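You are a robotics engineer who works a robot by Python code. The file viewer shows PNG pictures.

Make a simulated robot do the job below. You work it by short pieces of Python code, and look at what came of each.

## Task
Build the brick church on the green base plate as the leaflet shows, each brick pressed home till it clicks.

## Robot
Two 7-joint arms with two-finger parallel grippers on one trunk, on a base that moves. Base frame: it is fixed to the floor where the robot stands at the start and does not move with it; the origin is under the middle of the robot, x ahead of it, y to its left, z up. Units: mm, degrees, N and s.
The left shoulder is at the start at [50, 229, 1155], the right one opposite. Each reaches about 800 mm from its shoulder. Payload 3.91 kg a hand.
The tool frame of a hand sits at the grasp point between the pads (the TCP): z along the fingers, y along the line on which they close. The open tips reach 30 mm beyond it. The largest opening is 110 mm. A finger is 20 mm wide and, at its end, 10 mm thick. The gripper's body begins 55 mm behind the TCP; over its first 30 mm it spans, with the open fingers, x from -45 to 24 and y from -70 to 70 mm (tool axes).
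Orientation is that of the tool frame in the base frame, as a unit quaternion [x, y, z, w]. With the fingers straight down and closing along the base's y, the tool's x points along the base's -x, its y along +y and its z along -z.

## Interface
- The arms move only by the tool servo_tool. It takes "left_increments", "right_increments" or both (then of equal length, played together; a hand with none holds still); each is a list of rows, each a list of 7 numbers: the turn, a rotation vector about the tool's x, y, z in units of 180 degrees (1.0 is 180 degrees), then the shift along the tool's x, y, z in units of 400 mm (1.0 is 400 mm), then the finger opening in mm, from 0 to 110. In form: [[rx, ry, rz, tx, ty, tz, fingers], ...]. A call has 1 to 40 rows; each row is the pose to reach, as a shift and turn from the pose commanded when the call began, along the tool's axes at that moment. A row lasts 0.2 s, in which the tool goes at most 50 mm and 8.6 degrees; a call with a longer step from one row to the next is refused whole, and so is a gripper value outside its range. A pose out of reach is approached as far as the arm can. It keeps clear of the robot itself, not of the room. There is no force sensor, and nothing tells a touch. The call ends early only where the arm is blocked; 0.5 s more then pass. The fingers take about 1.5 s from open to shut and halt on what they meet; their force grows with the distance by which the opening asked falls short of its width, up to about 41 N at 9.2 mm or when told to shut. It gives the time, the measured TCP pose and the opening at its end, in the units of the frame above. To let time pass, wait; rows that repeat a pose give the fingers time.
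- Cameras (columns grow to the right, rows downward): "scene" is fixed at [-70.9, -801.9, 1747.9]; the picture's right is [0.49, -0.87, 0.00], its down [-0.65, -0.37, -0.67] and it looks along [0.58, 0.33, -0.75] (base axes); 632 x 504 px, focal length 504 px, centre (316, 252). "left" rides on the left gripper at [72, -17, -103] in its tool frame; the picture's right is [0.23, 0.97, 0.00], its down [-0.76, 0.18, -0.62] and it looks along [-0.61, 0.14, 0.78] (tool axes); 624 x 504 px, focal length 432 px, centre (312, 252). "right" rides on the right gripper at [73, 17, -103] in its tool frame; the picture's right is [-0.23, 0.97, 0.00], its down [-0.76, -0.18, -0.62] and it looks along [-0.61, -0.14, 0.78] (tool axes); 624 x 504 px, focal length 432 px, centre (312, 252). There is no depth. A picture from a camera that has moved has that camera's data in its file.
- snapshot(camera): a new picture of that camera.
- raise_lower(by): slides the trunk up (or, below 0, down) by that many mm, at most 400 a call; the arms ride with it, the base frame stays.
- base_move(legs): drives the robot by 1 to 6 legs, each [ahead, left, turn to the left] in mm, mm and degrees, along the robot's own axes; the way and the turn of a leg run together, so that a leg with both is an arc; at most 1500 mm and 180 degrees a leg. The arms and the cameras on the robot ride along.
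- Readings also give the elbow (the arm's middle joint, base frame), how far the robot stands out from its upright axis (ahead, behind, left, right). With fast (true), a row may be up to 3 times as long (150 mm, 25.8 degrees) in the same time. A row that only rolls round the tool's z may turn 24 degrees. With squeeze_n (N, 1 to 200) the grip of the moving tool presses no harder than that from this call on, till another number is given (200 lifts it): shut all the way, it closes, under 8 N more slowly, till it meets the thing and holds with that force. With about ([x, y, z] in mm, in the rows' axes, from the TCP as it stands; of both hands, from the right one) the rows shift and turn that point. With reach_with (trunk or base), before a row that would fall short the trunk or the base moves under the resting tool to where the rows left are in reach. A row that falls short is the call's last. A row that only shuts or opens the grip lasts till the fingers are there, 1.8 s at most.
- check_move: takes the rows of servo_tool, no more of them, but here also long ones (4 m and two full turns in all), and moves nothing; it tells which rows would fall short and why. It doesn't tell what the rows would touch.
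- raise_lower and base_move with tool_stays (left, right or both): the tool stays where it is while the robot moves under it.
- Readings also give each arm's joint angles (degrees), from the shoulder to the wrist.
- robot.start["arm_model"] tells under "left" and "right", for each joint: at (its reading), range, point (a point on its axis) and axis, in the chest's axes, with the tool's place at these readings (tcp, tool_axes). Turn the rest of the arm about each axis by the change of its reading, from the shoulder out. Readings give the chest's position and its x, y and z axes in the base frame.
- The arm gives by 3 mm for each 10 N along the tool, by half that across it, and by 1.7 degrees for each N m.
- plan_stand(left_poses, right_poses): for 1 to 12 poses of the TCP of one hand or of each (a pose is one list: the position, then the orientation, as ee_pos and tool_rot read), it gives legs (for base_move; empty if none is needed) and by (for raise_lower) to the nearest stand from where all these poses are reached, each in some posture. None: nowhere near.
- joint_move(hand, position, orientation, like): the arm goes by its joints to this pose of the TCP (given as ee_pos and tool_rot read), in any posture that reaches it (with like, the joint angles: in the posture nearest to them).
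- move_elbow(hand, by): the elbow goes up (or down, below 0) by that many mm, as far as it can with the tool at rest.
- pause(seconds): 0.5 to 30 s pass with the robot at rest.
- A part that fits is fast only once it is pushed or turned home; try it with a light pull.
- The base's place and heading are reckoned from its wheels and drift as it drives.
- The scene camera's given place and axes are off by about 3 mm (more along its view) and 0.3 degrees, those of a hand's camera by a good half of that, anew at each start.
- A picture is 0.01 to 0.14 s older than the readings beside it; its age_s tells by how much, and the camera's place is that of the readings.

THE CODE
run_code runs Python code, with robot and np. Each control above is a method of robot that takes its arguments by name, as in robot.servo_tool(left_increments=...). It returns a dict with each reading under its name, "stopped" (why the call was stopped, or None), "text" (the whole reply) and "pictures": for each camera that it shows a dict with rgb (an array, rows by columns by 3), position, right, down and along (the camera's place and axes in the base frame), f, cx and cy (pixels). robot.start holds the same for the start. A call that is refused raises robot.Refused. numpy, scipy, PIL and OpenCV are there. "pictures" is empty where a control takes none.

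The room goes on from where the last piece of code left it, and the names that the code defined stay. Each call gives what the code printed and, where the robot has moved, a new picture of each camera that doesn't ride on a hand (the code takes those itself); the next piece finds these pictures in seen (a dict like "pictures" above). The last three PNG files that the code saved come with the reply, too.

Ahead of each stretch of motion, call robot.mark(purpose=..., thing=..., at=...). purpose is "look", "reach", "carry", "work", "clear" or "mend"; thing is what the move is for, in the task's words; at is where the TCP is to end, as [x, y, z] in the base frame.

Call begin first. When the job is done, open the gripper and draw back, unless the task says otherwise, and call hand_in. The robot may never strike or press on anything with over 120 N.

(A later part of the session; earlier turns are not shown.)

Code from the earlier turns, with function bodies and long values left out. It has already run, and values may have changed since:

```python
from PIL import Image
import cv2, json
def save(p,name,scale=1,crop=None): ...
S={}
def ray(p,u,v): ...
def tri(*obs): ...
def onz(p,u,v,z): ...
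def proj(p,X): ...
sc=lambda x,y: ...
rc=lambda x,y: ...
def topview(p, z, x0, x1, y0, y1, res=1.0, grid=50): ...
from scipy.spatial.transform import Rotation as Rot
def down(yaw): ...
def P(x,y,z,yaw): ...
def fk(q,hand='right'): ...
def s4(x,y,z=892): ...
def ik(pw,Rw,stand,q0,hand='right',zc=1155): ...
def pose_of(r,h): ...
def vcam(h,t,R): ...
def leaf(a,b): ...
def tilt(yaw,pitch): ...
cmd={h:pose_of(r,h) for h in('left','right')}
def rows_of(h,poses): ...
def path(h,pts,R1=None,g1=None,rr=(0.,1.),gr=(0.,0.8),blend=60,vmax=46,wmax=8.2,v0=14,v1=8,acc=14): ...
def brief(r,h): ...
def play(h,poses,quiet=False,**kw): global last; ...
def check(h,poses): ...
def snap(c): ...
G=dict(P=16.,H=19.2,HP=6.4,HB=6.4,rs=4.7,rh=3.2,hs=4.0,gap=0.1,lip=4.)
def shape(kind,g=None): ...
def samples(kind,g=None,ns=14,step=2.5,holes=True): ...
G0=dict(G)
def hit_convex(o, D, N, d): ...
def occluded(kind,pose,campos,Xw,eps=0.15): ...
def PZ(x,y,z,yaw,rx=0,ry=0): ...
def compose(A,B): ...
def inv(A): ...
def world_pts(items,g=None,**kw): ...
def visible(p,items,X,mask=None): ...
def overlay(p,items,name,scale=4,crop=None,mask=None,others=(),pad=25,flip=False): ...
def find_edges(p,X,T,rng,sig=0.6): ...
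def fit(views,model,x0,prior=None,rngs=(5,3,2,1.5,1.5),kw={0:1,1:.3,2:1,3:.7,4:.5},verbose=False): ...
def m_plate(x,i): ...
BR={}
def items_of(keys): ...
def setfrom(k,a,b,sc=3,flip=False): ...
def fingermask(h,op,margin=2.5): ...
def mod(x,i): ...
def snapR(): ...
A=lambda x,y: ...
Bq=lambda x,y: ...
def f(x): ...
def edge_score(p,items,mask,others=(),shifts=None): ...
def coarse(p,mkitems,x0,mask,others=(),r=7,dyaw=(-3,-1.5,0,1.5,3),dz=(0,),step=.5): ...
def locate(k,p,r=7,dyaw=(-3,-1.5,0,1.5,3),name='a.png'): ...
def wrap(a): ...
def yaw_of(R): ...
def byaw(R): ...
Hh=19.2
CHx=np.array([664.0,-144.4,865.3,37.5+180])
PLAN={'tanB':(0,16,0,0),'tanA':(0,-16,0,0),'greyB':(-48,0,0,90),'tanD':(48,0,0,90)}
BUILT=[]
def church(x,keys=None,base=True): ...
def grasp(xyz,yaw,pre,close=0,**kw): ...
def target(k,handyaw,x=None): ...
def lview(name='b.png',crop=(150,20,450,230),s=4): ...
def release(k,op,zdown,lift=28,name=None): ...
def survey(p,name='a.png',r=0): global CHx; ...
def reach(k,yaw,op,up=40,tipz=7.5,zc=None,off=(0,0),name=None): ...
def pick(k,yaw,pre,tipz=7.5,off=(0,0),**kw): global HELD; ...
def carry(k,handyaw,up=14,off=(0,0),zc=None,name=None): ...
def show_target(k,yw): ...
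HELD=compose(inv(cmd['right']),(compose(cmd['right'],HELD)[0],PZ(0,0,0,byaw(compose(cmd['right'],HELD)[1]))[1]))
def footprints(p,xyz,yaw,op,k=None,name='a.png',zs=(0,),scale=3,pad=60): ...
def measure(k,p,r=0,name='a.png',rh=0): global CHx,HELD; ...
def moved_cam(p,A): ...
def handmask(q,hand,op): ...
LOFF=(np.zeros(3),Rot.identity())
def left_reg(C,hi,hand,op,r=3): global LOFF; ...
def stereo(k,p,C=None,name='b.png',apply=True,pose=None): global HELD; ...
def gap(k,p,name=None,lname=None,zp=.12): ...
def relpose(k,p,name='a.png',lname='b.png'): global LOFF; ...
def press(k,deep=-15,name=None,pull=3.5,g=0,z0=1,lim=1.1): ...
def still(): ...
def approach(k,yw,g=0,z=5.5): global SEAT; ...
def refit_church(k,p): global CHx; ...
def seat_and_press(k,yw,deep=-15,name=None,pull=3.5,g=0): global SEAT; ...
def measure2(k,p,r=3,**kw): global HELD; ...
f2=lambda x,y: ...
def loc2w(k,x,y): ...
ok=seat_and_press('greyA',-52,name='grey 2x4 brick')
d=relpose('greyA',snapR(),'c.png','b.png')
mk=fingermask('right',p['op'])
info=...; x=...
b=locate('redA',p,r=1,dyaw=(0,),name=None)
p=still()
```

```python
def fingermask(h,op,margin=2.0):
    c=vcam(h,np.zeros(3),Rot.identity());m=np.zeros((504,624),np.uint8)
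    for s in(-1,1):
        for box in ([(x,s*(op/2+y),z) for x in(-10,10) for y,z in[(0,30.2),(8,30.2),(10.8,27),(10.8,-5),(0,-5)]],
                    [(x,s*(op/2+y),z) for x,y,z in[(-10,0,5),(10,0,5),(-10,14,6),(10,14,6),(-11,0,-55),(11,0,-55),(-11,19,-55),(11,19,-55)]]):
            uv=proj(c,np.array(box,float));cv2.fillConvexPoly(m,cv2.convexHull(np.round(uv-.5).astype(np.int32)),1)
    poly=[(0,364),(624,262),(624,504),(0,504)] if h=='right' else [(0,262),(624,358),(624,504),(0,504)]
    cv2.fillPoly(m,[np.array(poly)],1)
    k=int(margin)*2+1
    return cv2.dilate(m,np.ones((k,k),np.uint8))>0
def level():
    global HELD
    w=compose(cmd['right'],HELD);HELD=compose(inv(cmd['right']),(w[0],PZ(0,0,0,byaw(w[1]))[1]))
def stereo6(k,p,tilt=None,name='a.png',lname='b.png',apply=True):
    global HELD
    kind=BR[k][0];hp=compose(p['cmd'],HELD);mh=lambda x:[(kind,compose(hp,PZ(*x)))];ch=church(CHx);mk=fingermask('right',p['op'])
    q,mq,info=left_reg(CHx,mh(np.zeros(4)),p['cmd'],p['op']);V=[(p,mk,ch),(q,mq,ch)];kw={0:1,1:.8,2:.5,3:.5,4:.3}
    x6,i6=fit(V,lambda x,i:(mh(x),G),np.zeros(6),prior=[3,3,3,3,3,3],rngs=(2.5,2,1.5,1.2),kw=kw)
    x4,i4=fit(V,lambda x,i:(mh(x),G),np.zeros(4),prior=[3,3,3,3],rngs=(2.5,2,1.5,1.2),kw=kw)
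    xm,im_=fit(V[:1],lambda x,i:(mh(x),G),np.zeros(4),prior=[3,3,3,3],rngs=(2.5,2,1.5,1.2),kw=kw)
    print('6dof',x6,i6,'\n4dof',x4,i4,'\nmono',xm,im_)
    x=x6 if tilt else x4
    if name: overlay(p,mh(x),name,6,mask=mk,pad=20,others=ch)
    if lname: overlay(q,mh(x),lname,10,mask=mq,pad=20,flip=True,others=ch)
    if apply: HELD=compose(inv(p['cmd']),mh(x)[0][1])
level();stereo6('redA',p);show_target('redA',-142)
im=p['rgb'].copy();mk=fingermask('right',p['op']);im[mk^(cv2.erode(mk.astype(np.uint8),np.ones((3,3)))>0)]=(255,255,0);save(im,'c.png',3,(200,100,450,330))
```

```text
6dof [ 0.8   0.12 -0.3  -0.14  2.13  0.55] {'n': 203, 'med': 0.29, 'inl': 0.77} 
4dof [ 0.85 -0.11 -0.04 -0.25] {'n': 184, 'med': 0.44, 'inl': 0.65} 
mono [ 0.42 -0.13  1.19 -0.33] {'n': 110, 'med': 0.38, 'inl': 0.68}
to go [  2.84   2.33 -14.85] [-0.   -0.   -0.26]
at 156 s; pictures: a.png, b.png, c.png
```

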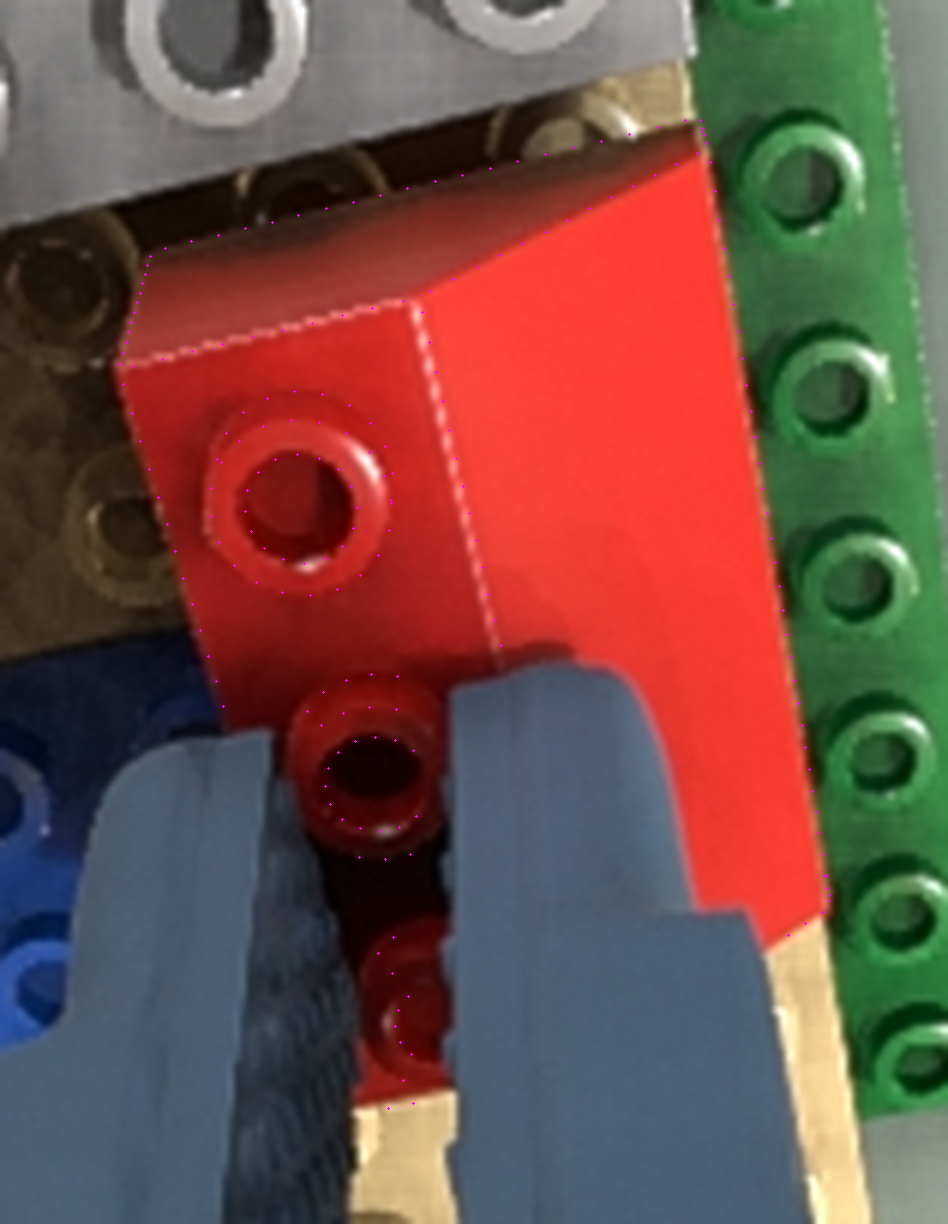

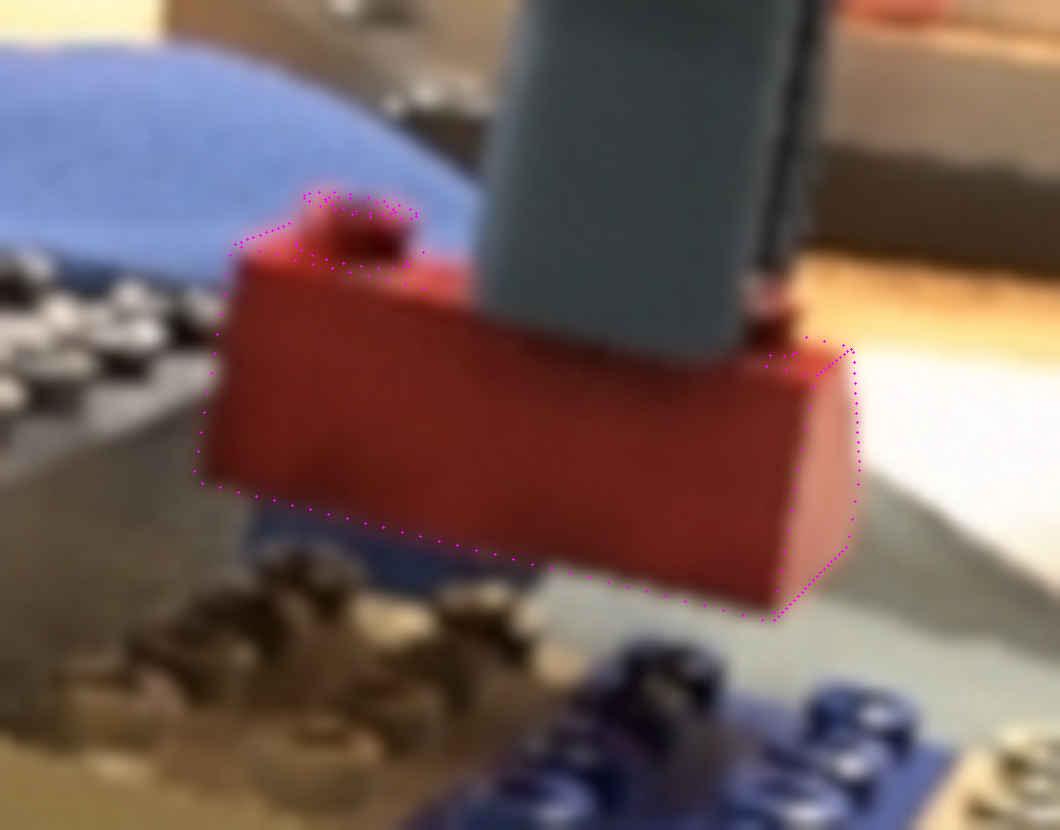

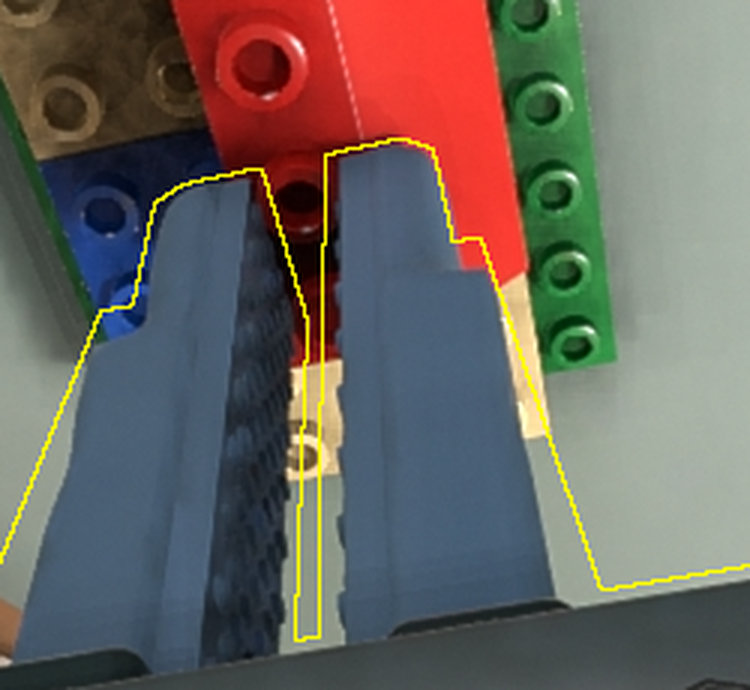

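```python
def refit_church(k,p):
    global CHx
    mk=fingermask('right',p['op']);hi=[(BR[k][0],compose(p['cmd'],HELD))]
    x0=coarse(p,church,CHx,mk,hi,r=1.5,dyaw=(-.5,0,.5),dz=(-1,0,1))
    xc,info2=fit([(p,mk,hi)],lambda x,i:(church(x),G),np.r_[x0,0,0],prior=[9,9,9,9,.5,.5],rngs=(3,2,1.5,1.2))
    x=xc[:4].copy();x[:3]+=compose(PZ(*xc),PZ(*PLAN[k]))[0]-compose(PZ(*x),PZ(*PLAN[k]))[0]
    print('church again',x-CHx,info2);CHx=x
    assert info2['inl']>.7
ok=seat_and_press('redA',-142,deep=-13,name='red slope',pull=3);p=snapR();d=relpose('redA',p,'c.png','b.png')
```

```text
church again [ 0.05  0.09 -0.47 -0.28] {'n': 703, 'med': 0.26, 'inl': 0.86}
t=158.7 right pos [ 672.9 -148.9  954.3] -cmd [-0.09  1.14 14.64] rot [-0.07 -0.51 -0.33] open 8.3 q [85.8, 7.6, -83.0, 59.3, -97.2, 93.2, 23.3] chest z 1147.5 stopped=None
gap XYZ [-0.5  -0.02  0.82] yaw 0.95 tilt [ 0.38 -0.73] | slip [-0.32  0.01  0.02] | church shift [ -0.54  -0.   -13.6    0.04  -0.52  -0.35] 0.78 0.88
t=159.6 right pos [ 672.6 -149.9  954.8] -cmd [-0.39  0.14 -0.86] rot [-0.11 -0.04 -0.12] open 8.3 q [86.1, 7.7, -82.9, 59.4, -96.8, 93.7, 23.4] chest z 1147.9 stopped=None
gap XYZ [-0.49 -0.01  0.79] yaw 0.96 tilt [ 0.1  -0.65] | slip [-0.3   0.01  0.01] | church shift [-0.38  0.08  2.37  0.04 -0.47 -0.07] 0.77 0.87
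right [-1.24  0.14  3.25] {'n': 83, 'med': 0.27, 'inl': 0.86}
both [-0.69  0.13  1.65] {'n': 144, 'med': 0.41, 'inl': 0.67}
at 160 s; pictures: scene, a.png, c.png, b.png
```

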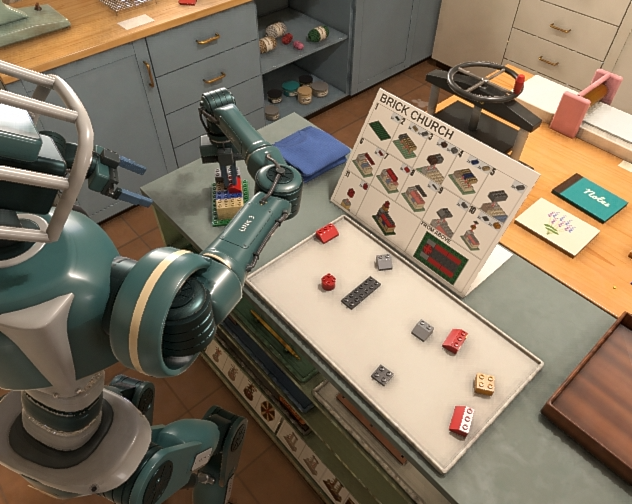

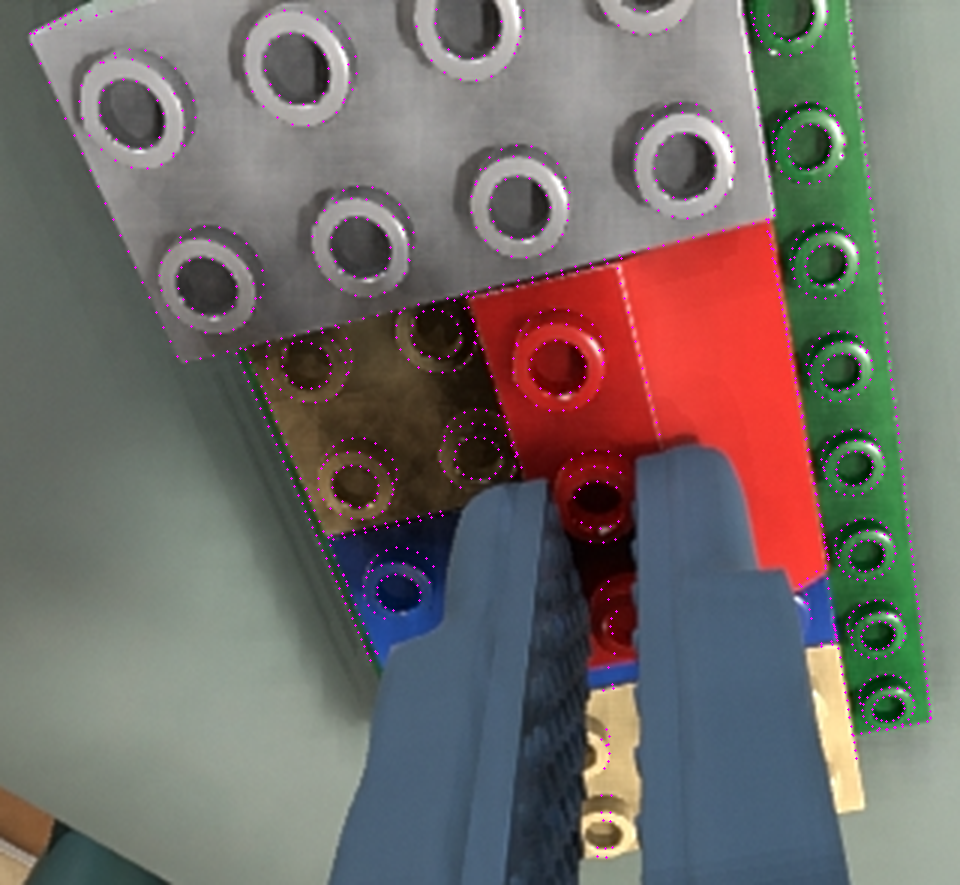

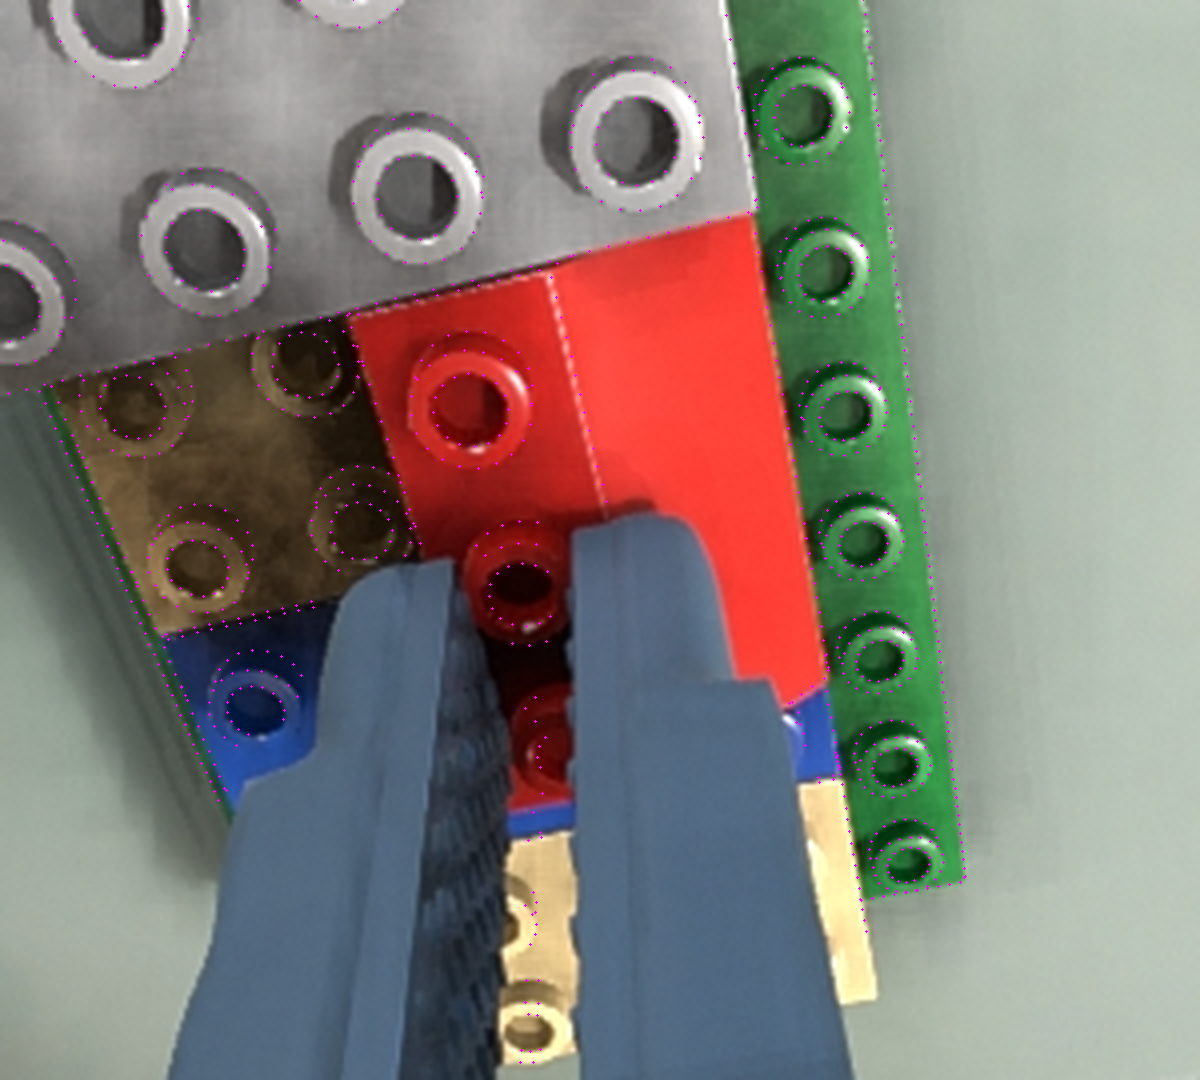

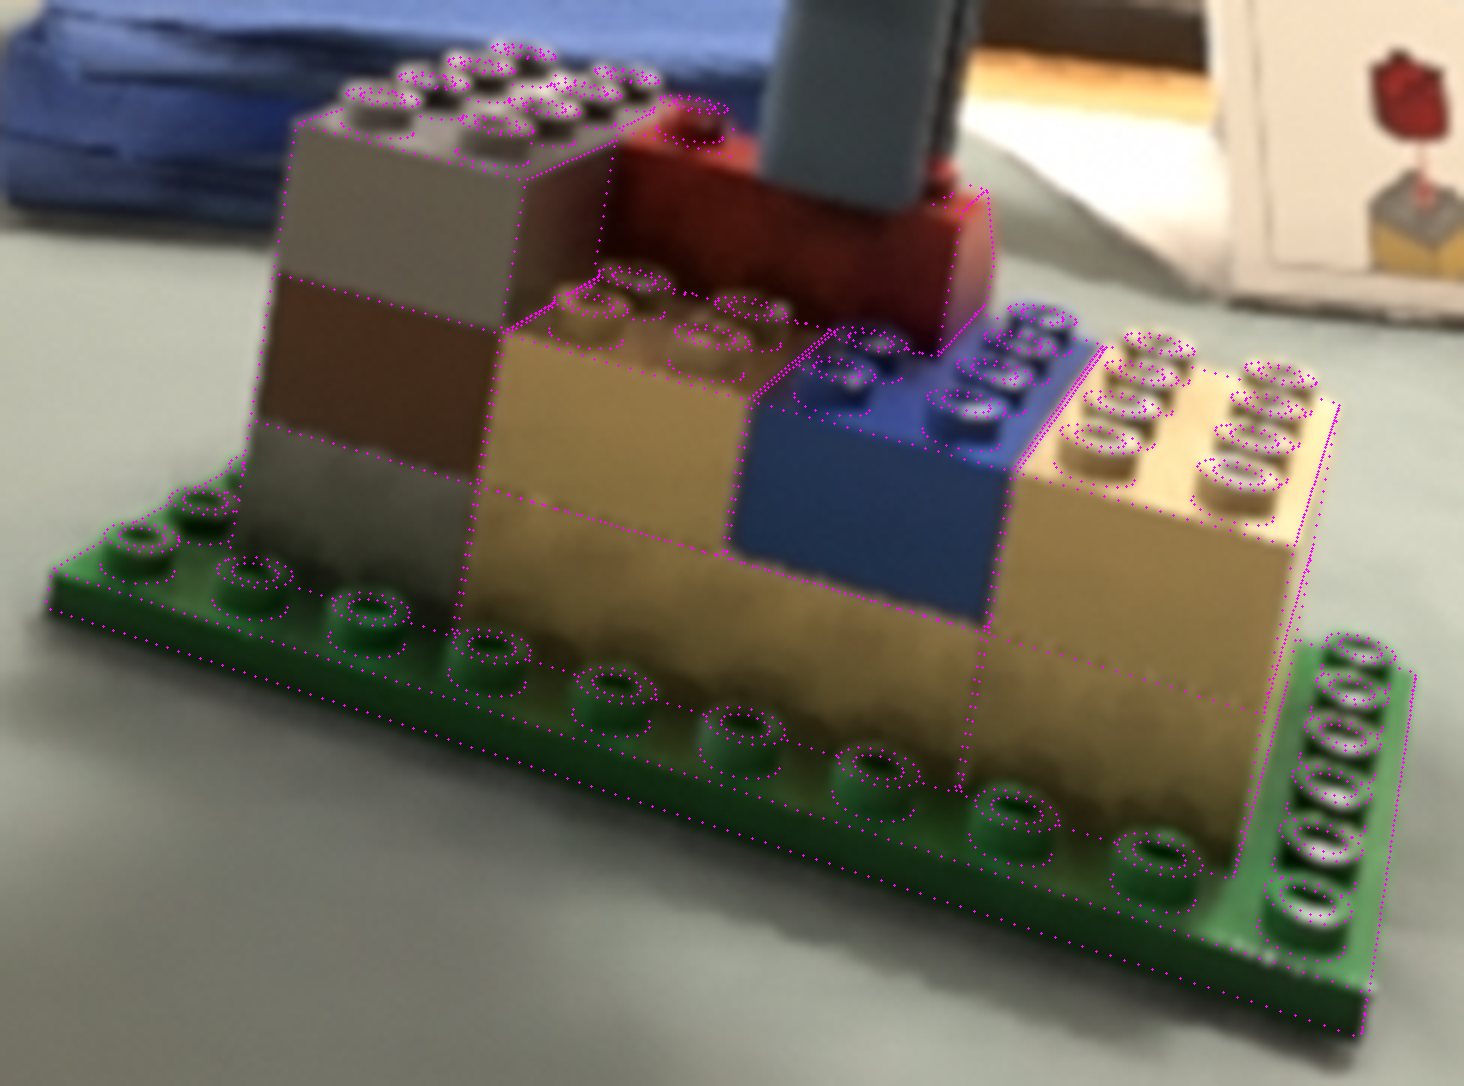

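```python
def seated_check(k,p,crop=(220,40,440,250),sl=12):
    global LOFF
    kind=BR[k][0];mk=fingermask('right',p['op']);hp=compose(p['cmd'],HELD);seat=compose(PZ(*CHx),PZ(*PLAN[k]));hi=[(kind,hp)]
    x2=coarse(p,church,CHx+np.r_[hp[0]-seat[0],0],mk,hi,r=2.5,dyaw=(0,),dz=np.arange(-5,1.1,.5))
    xc,info2=fit([(p,mk,hi)],lambda x,i:(church(x),G),np.r_[x2,0,0],prior=[9,9,9,9,1,1],rngs=(3,2,1.5,1.2))
    L0=LOFF;LOFF=compose(PZ(*xc),inv(PZ(*CHx)));q,mq,info=left_reg(xc,hi,p['cmd'],p['op']);LOFF=L0
    it=church(xc,[k],False);ch=church(xc)
    overlay(p,it,'a.png',6,mask=mk,crop=crop,others=ch);overlay(q,it+ch,'b.png',sl,mask=mq,flip=True,crop=tuple(int(v) for v in np.r_[proj(q,it[0][1][0]+[0,0,10])+[-55,-35],proj(q,it[0][1][0]+[0,0,10])+[55,35]]))
    return xc,q,mq
xc,q,mq=seated_check('redA',p)
```

```text
at 160 s; pictures: a.png, b.png
```

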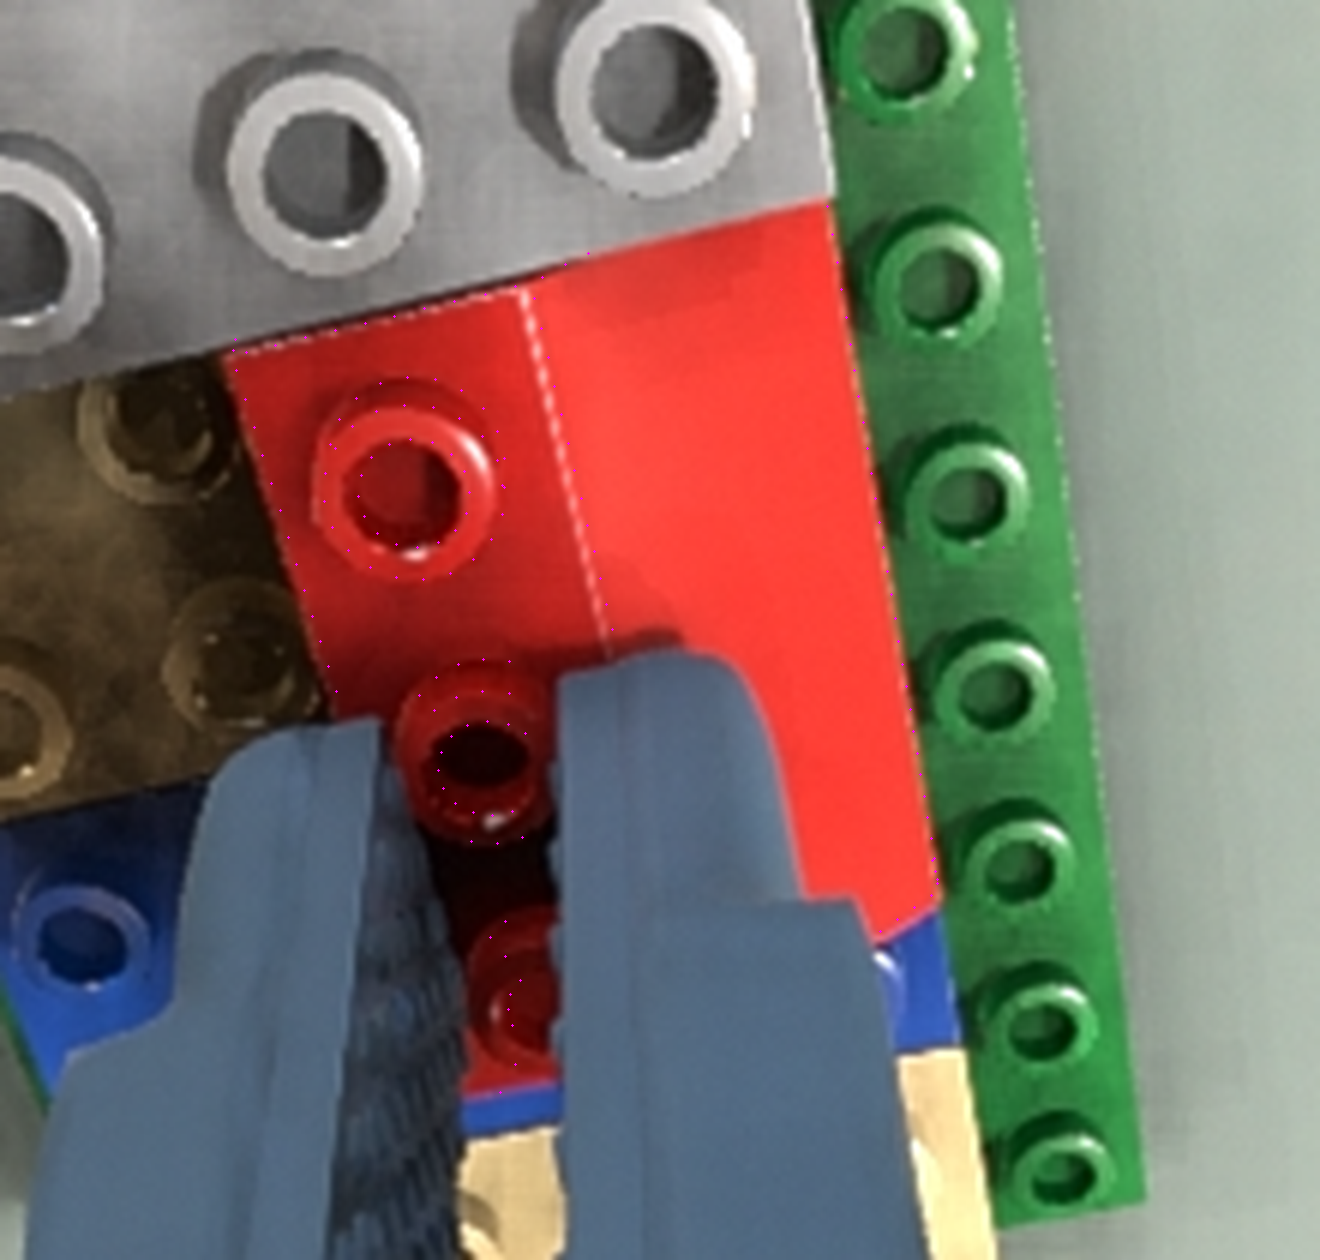

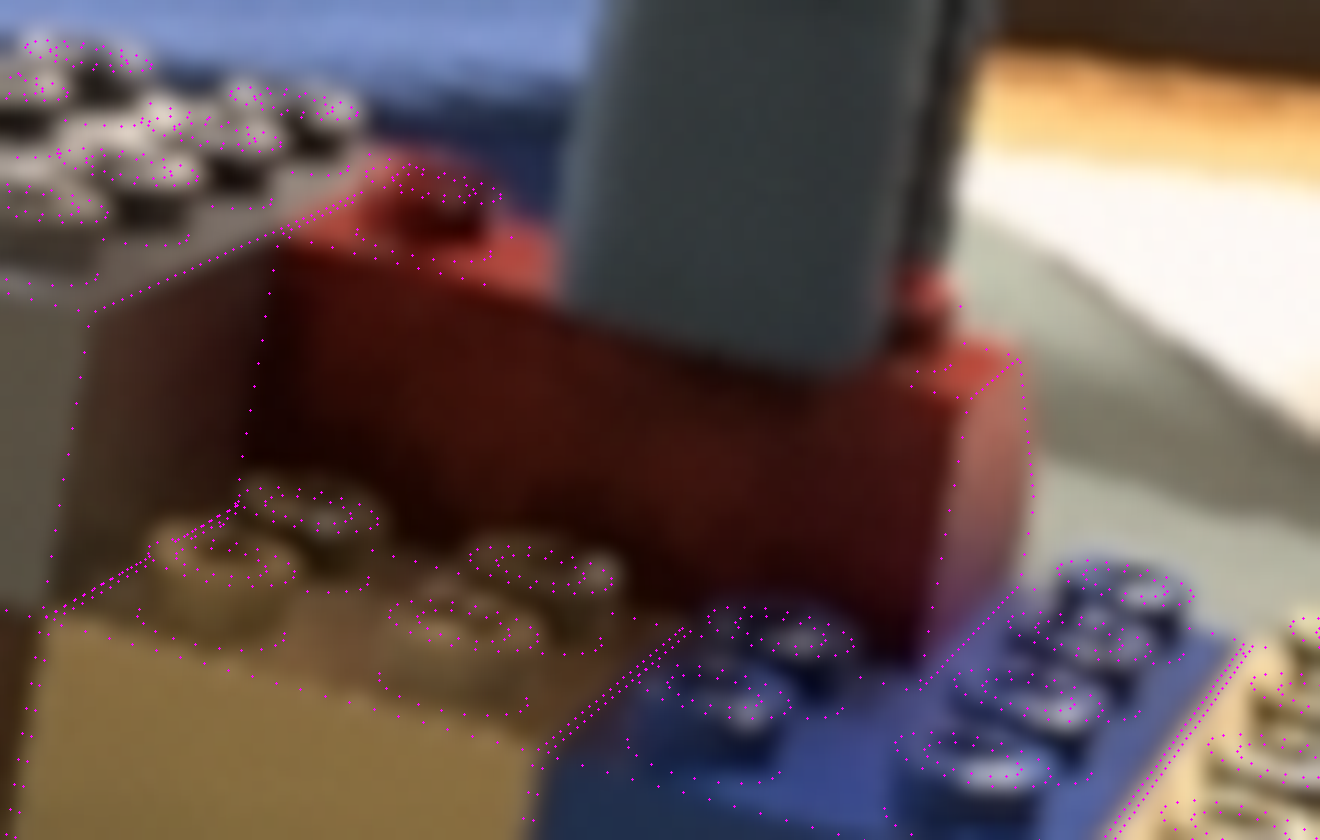

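```python
release('redA',24,0.8,lift=24,name='red slope (step 6)')
p=still();S['ra']=p;mk=fingermask('right',p['op'])
BUILT.remove('redA')
xc,info=fit([(p,mk,church(CHx,['redA'],False))],lambda x,i:(church(x),G),np.r_[coarse(p,church,CHx,mk,r=2,dyaw=(0,),dz=(-1,0,1)),0,0],prior=[9,9,9,9,1,1],rngs=(3,2,1.5,1.2));print(xc,info)
ch=church(xc);sp=compose(PZ(*xc),PZ(*PLAN['redA']))
q,mq,info=left_reg(xc,[('s3',sp)],p['cmd'],p['op'])
for V in([(p,mk,ch)],[(q,mq,ch)]):
    print(fit(V,lambda x,i:([('s3',compose(sp,PZ(0,0,x[0],0,x[1],x[2])))],dict(G,lip=x[3])),[0,0,0,6.],prior=[3,3,3,3],rngs=(2,1.5,1.2),kw={0:1,1:.5,2:.5,3:.5,4:.2}))
BUILT.append('redA')
overlay(p,[('s3',sp)],'a.png',7,mask=mk,others=ch)
q=lview('b.png',(190,60,400,220),6)
```

```text
t=161.3 right pos [ 673.9 -149.4  977.9] -cmd [0.91 0.64 1.24] rot [-0.11 -0.04 -0.12] open 23.5 q [88.0, 7.5, -82.0, 59.2, -95.7, 95.6, 23.3] chest z 1148.1 stopped=None
[ 667.22 -144.42  864.84  218.06   -0.3     0.1 ] {'n': 798, 'med': 0.23, 'inl': 0.86}
(array([ 1.01,  1.65, -0.74,  6.21]), {'n': 139, 'med': 0.47, 'inl': 0.65})
(array([ 0.48,  1.92, -0.2 ,  6.3 ]), {'n': 119, 'med': 0.4, 'inl': 0.68})
at 161 s; pictures: scene, a.png, b.png
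```

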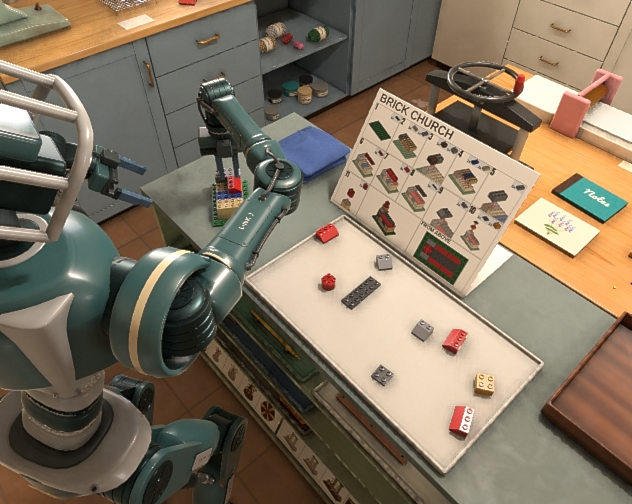

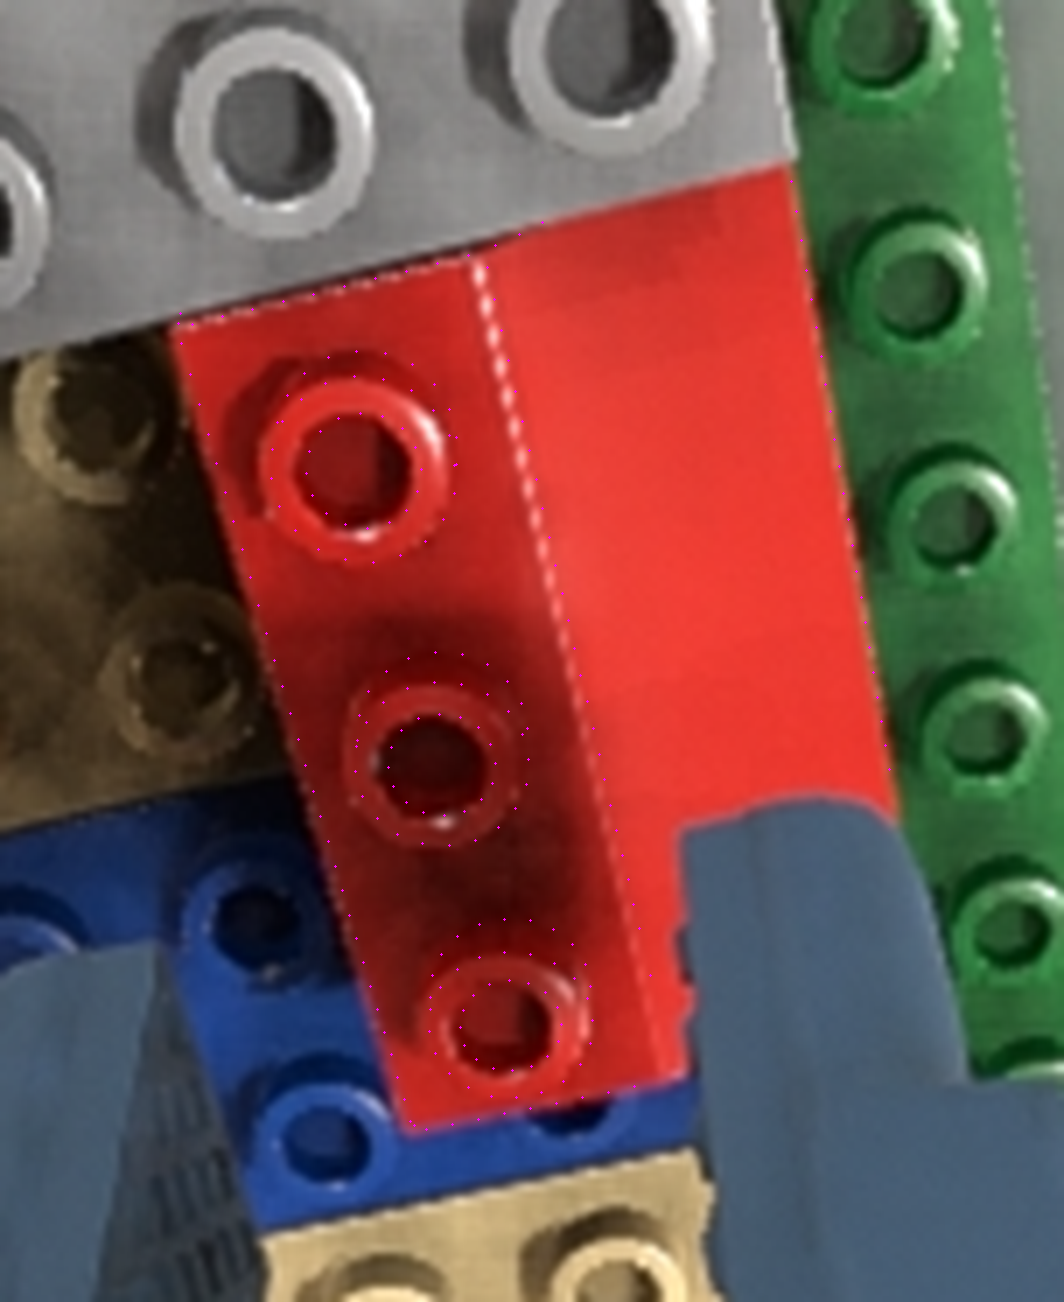

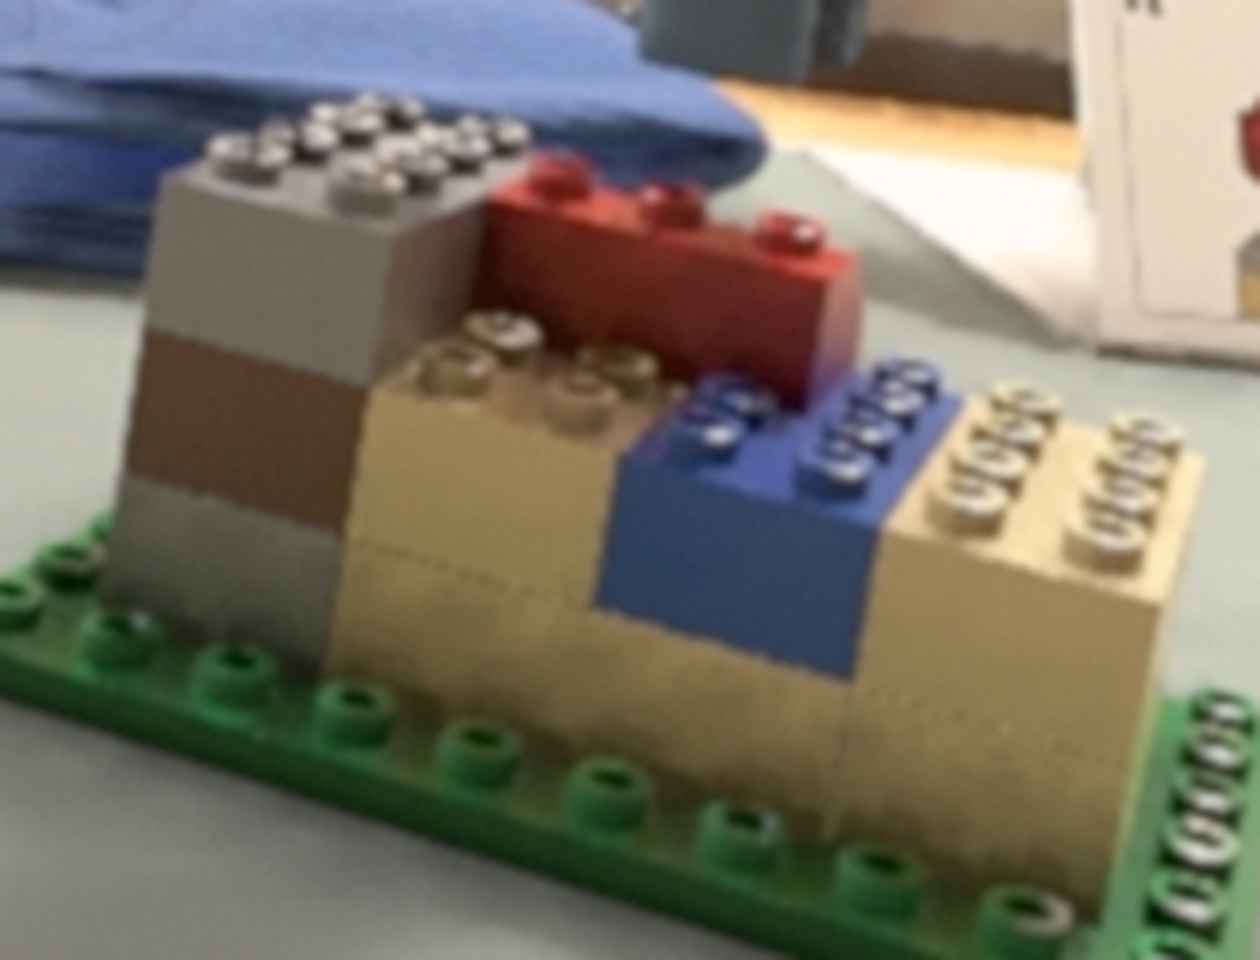

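```python
S['ra_q']=(q0:=None);S['ra_xc']=xc
survey(p,None)
BR['redD'][1][3]=157
reach('redD',157-360,26,up=28,tipz=19.7,off=loc2w('redD',8,-8),zc=cmd['right'][0][2]+22,name='second red slope (step 6)')
p=still();b=locate('redD',p,dyaw=(-4,-2,0,2,4),name=None);S['rd']=p
mk=fingermask('right',p['op'])
print(fit([(p,mk,[])],lambda x,i:([('s3',PZ(*x[:6]))],dict(G,lip=x[6])),np.r_[b,0,0,6.],prior=[9,9,9,9,5,5,5],rngs=(2,1.5,1.2),kw={0:1,1:.5,2:.5,3:.5,4:.2}))
overlay(p,items_of(['redD']),'a.png',7,mask=mk)
```

```text
church [ 667.2  -144.62  864.66  218.05] change [-0.44  0.01  0.06  0.03] {'n': 910, 'med': 0.28, 'inl': 0.79}
t=163.9 right pos [ 676.  -406.5  941.8] -cmd [-1.1   0.05 -0.5 ] rot [0.14 0.09 0.04] open 26.0 q [80.8, 47.8, -79.1, 85.1, -96.4, 93.4, 69.1] chest z 1148.1 stopped=None
redD [ 680.43 -418.28  864.93  157.64] moved [-0.91 -1.24  0.33  0.64] {'n': 144, 'med': 0.24, 'inl': 0.9}
(array([ 680.49, -418.37,  865.26,  157.73,    0.23,   -0.09,    7.11]), {'n': 134, 'med': 0.2, 'inl': 0.98})
at 164 s; pictures: scene, a.png
```

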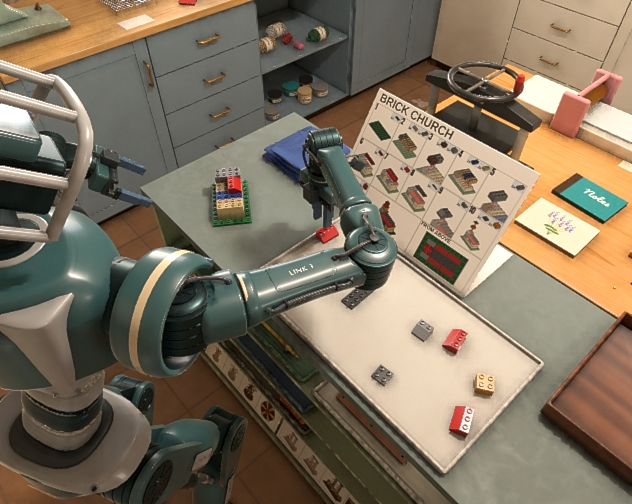

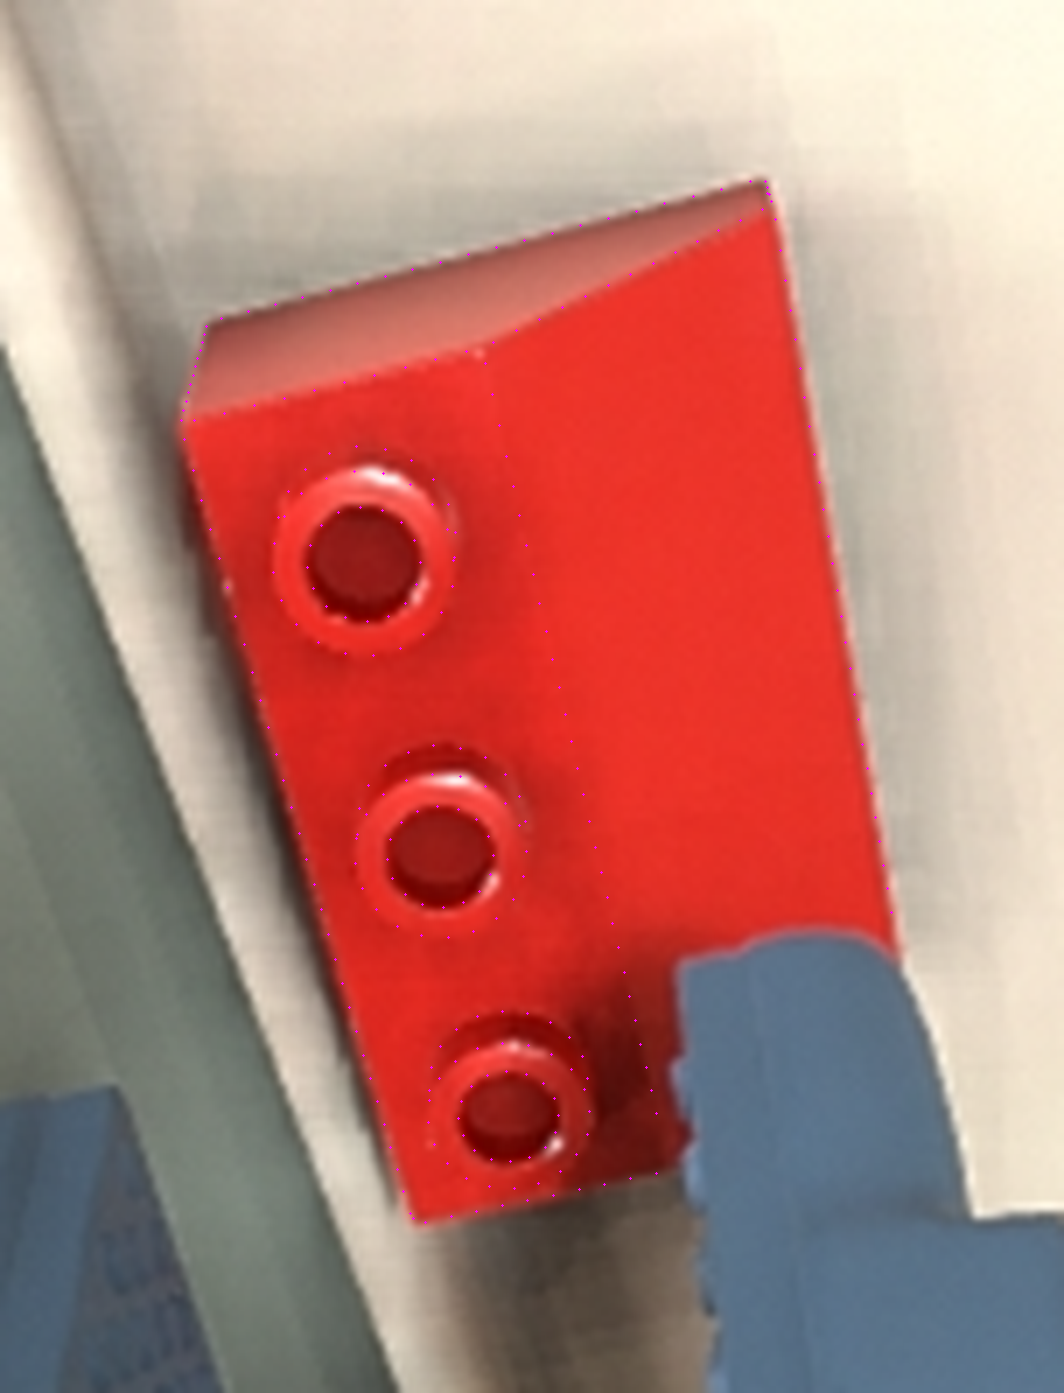

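```python
G['lip']=G0['lip']=7.0
b=locate('redD',S['rd'],r=1,dyaw=(0,),name=None)
p=S['ra'];mk=fingermask('right',p['op']);xc=S['ra_xc'];BUILT.remove('redA');ch=church(xc)
# reference: the grey top brick alone, and the whole build
xg,info=fit([(p,mk,ch+church(xc,['redA'],False))],lambda x,i:(church(x,['greyA'],False),G),xc,prior=[9,9,9,9,.3,.3],rngs=(2,1.5,1.2));print('grey ref',xg-xc,info)
for X in(xc,xg):
    sp=compose(PZ(*X),PZ(*PLAN['redA']))
    print('free',fit([(p,mk,ch)],lambda x,i:([('s3',compose(sp,PZ(*x)))],G),np.zeros(6),prior=[3]*6,rngs=(2,1.5,1.2),kw={0:1,1:.5,2:.5,3:.5,4:.2}))
    print('z,rx,ry',fit([(p,mk,ch)],lambda x,i:([('s3',compose(sp,PZ(0,0,x[0],0,x[1],x[2])))],G),np.zeros(3),prior=[3]*3,rngs=(2,1.5,1.2),kw={0:1,1:.5,2:.5,3:.5,4:.2}))
    print('xyz',fit([(p,mk,ch)],lambda x,i:([('s3',compose(sp,PZ(*x)))],G),np.zeros(4),prior=[3]*4,rngs=(2,1.5,1.2),kw={0:1,1:.5,2:.5,3:.5,4:.2}))
BUILT.append('redA')
overlay(p,church(xc,['redA','greyA'],False),'a.png',12,mask=mk,others=ch,crop=(250,50,380,150))
q,mq,info=left_reg(CHx,[],cmd['right'],26);print(info)
c=proj(q,compose(PZ(*CHx),PZ(*PLAN['redA']))[0]+[0,0,10]);cr=tuple(int(v) for v in np.r_[c+[-55,-35],c+[55,35]])
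overlay(q,church(CHx),'b.png',12,mask=mq,flip=True,crop=cr)
Image.fromarray(q['rgb']).crop(cr).rotate(180).resize((1320,840),Image.LANCZOS).save('c.png')
```

```text
redD [ 680.51 -418.33  865.12  157.7 ] moved [ 0.08 -0.04  0.19  0.06] {'n': 143, 'med': 0.22, 'inl': 0.93}
grey ref [ 0.12 -0.18  0.2   0.08  0.11 -0.05] {'n': 214, 'med': 0.21, 'inl': 0.92}
free (array([-0.58,  0.34,  1.97, -0.71,  2.11,  0.26]), {'n': 145, 'med': 0.3, 'inl': 0.79})
z,rx,ry (array([ 1.01,  1.66, -0.73]), {'n': 137, 'med': 0.47, 'inl': 0.66})
xyz (array([-0.59, -0.33,  1.8 , -0.52]), {'n': 124, 'med': 0.39, 'inl': 0.69})
free (array([-0.57,  0.22,  1.79, -0.79,  1.97,  0.35]), {'n': 145, 'med': 0.3, 'inl': 0.79})
z,rx,ry (array([ 0.93,  1.85, -0.69]), {'n': 139, 'med': 0.47, 'inl': 0.71})
xyz (array([-0.64, -0.37,  1.84, -0.57]), {'n': 124, 'med': 0.4, 'inl': 0.68})
{'n': 521, 'med': 0.3, 'inl': 0.76}
at 164 s; pictures: a.png, b.png, c.png
```

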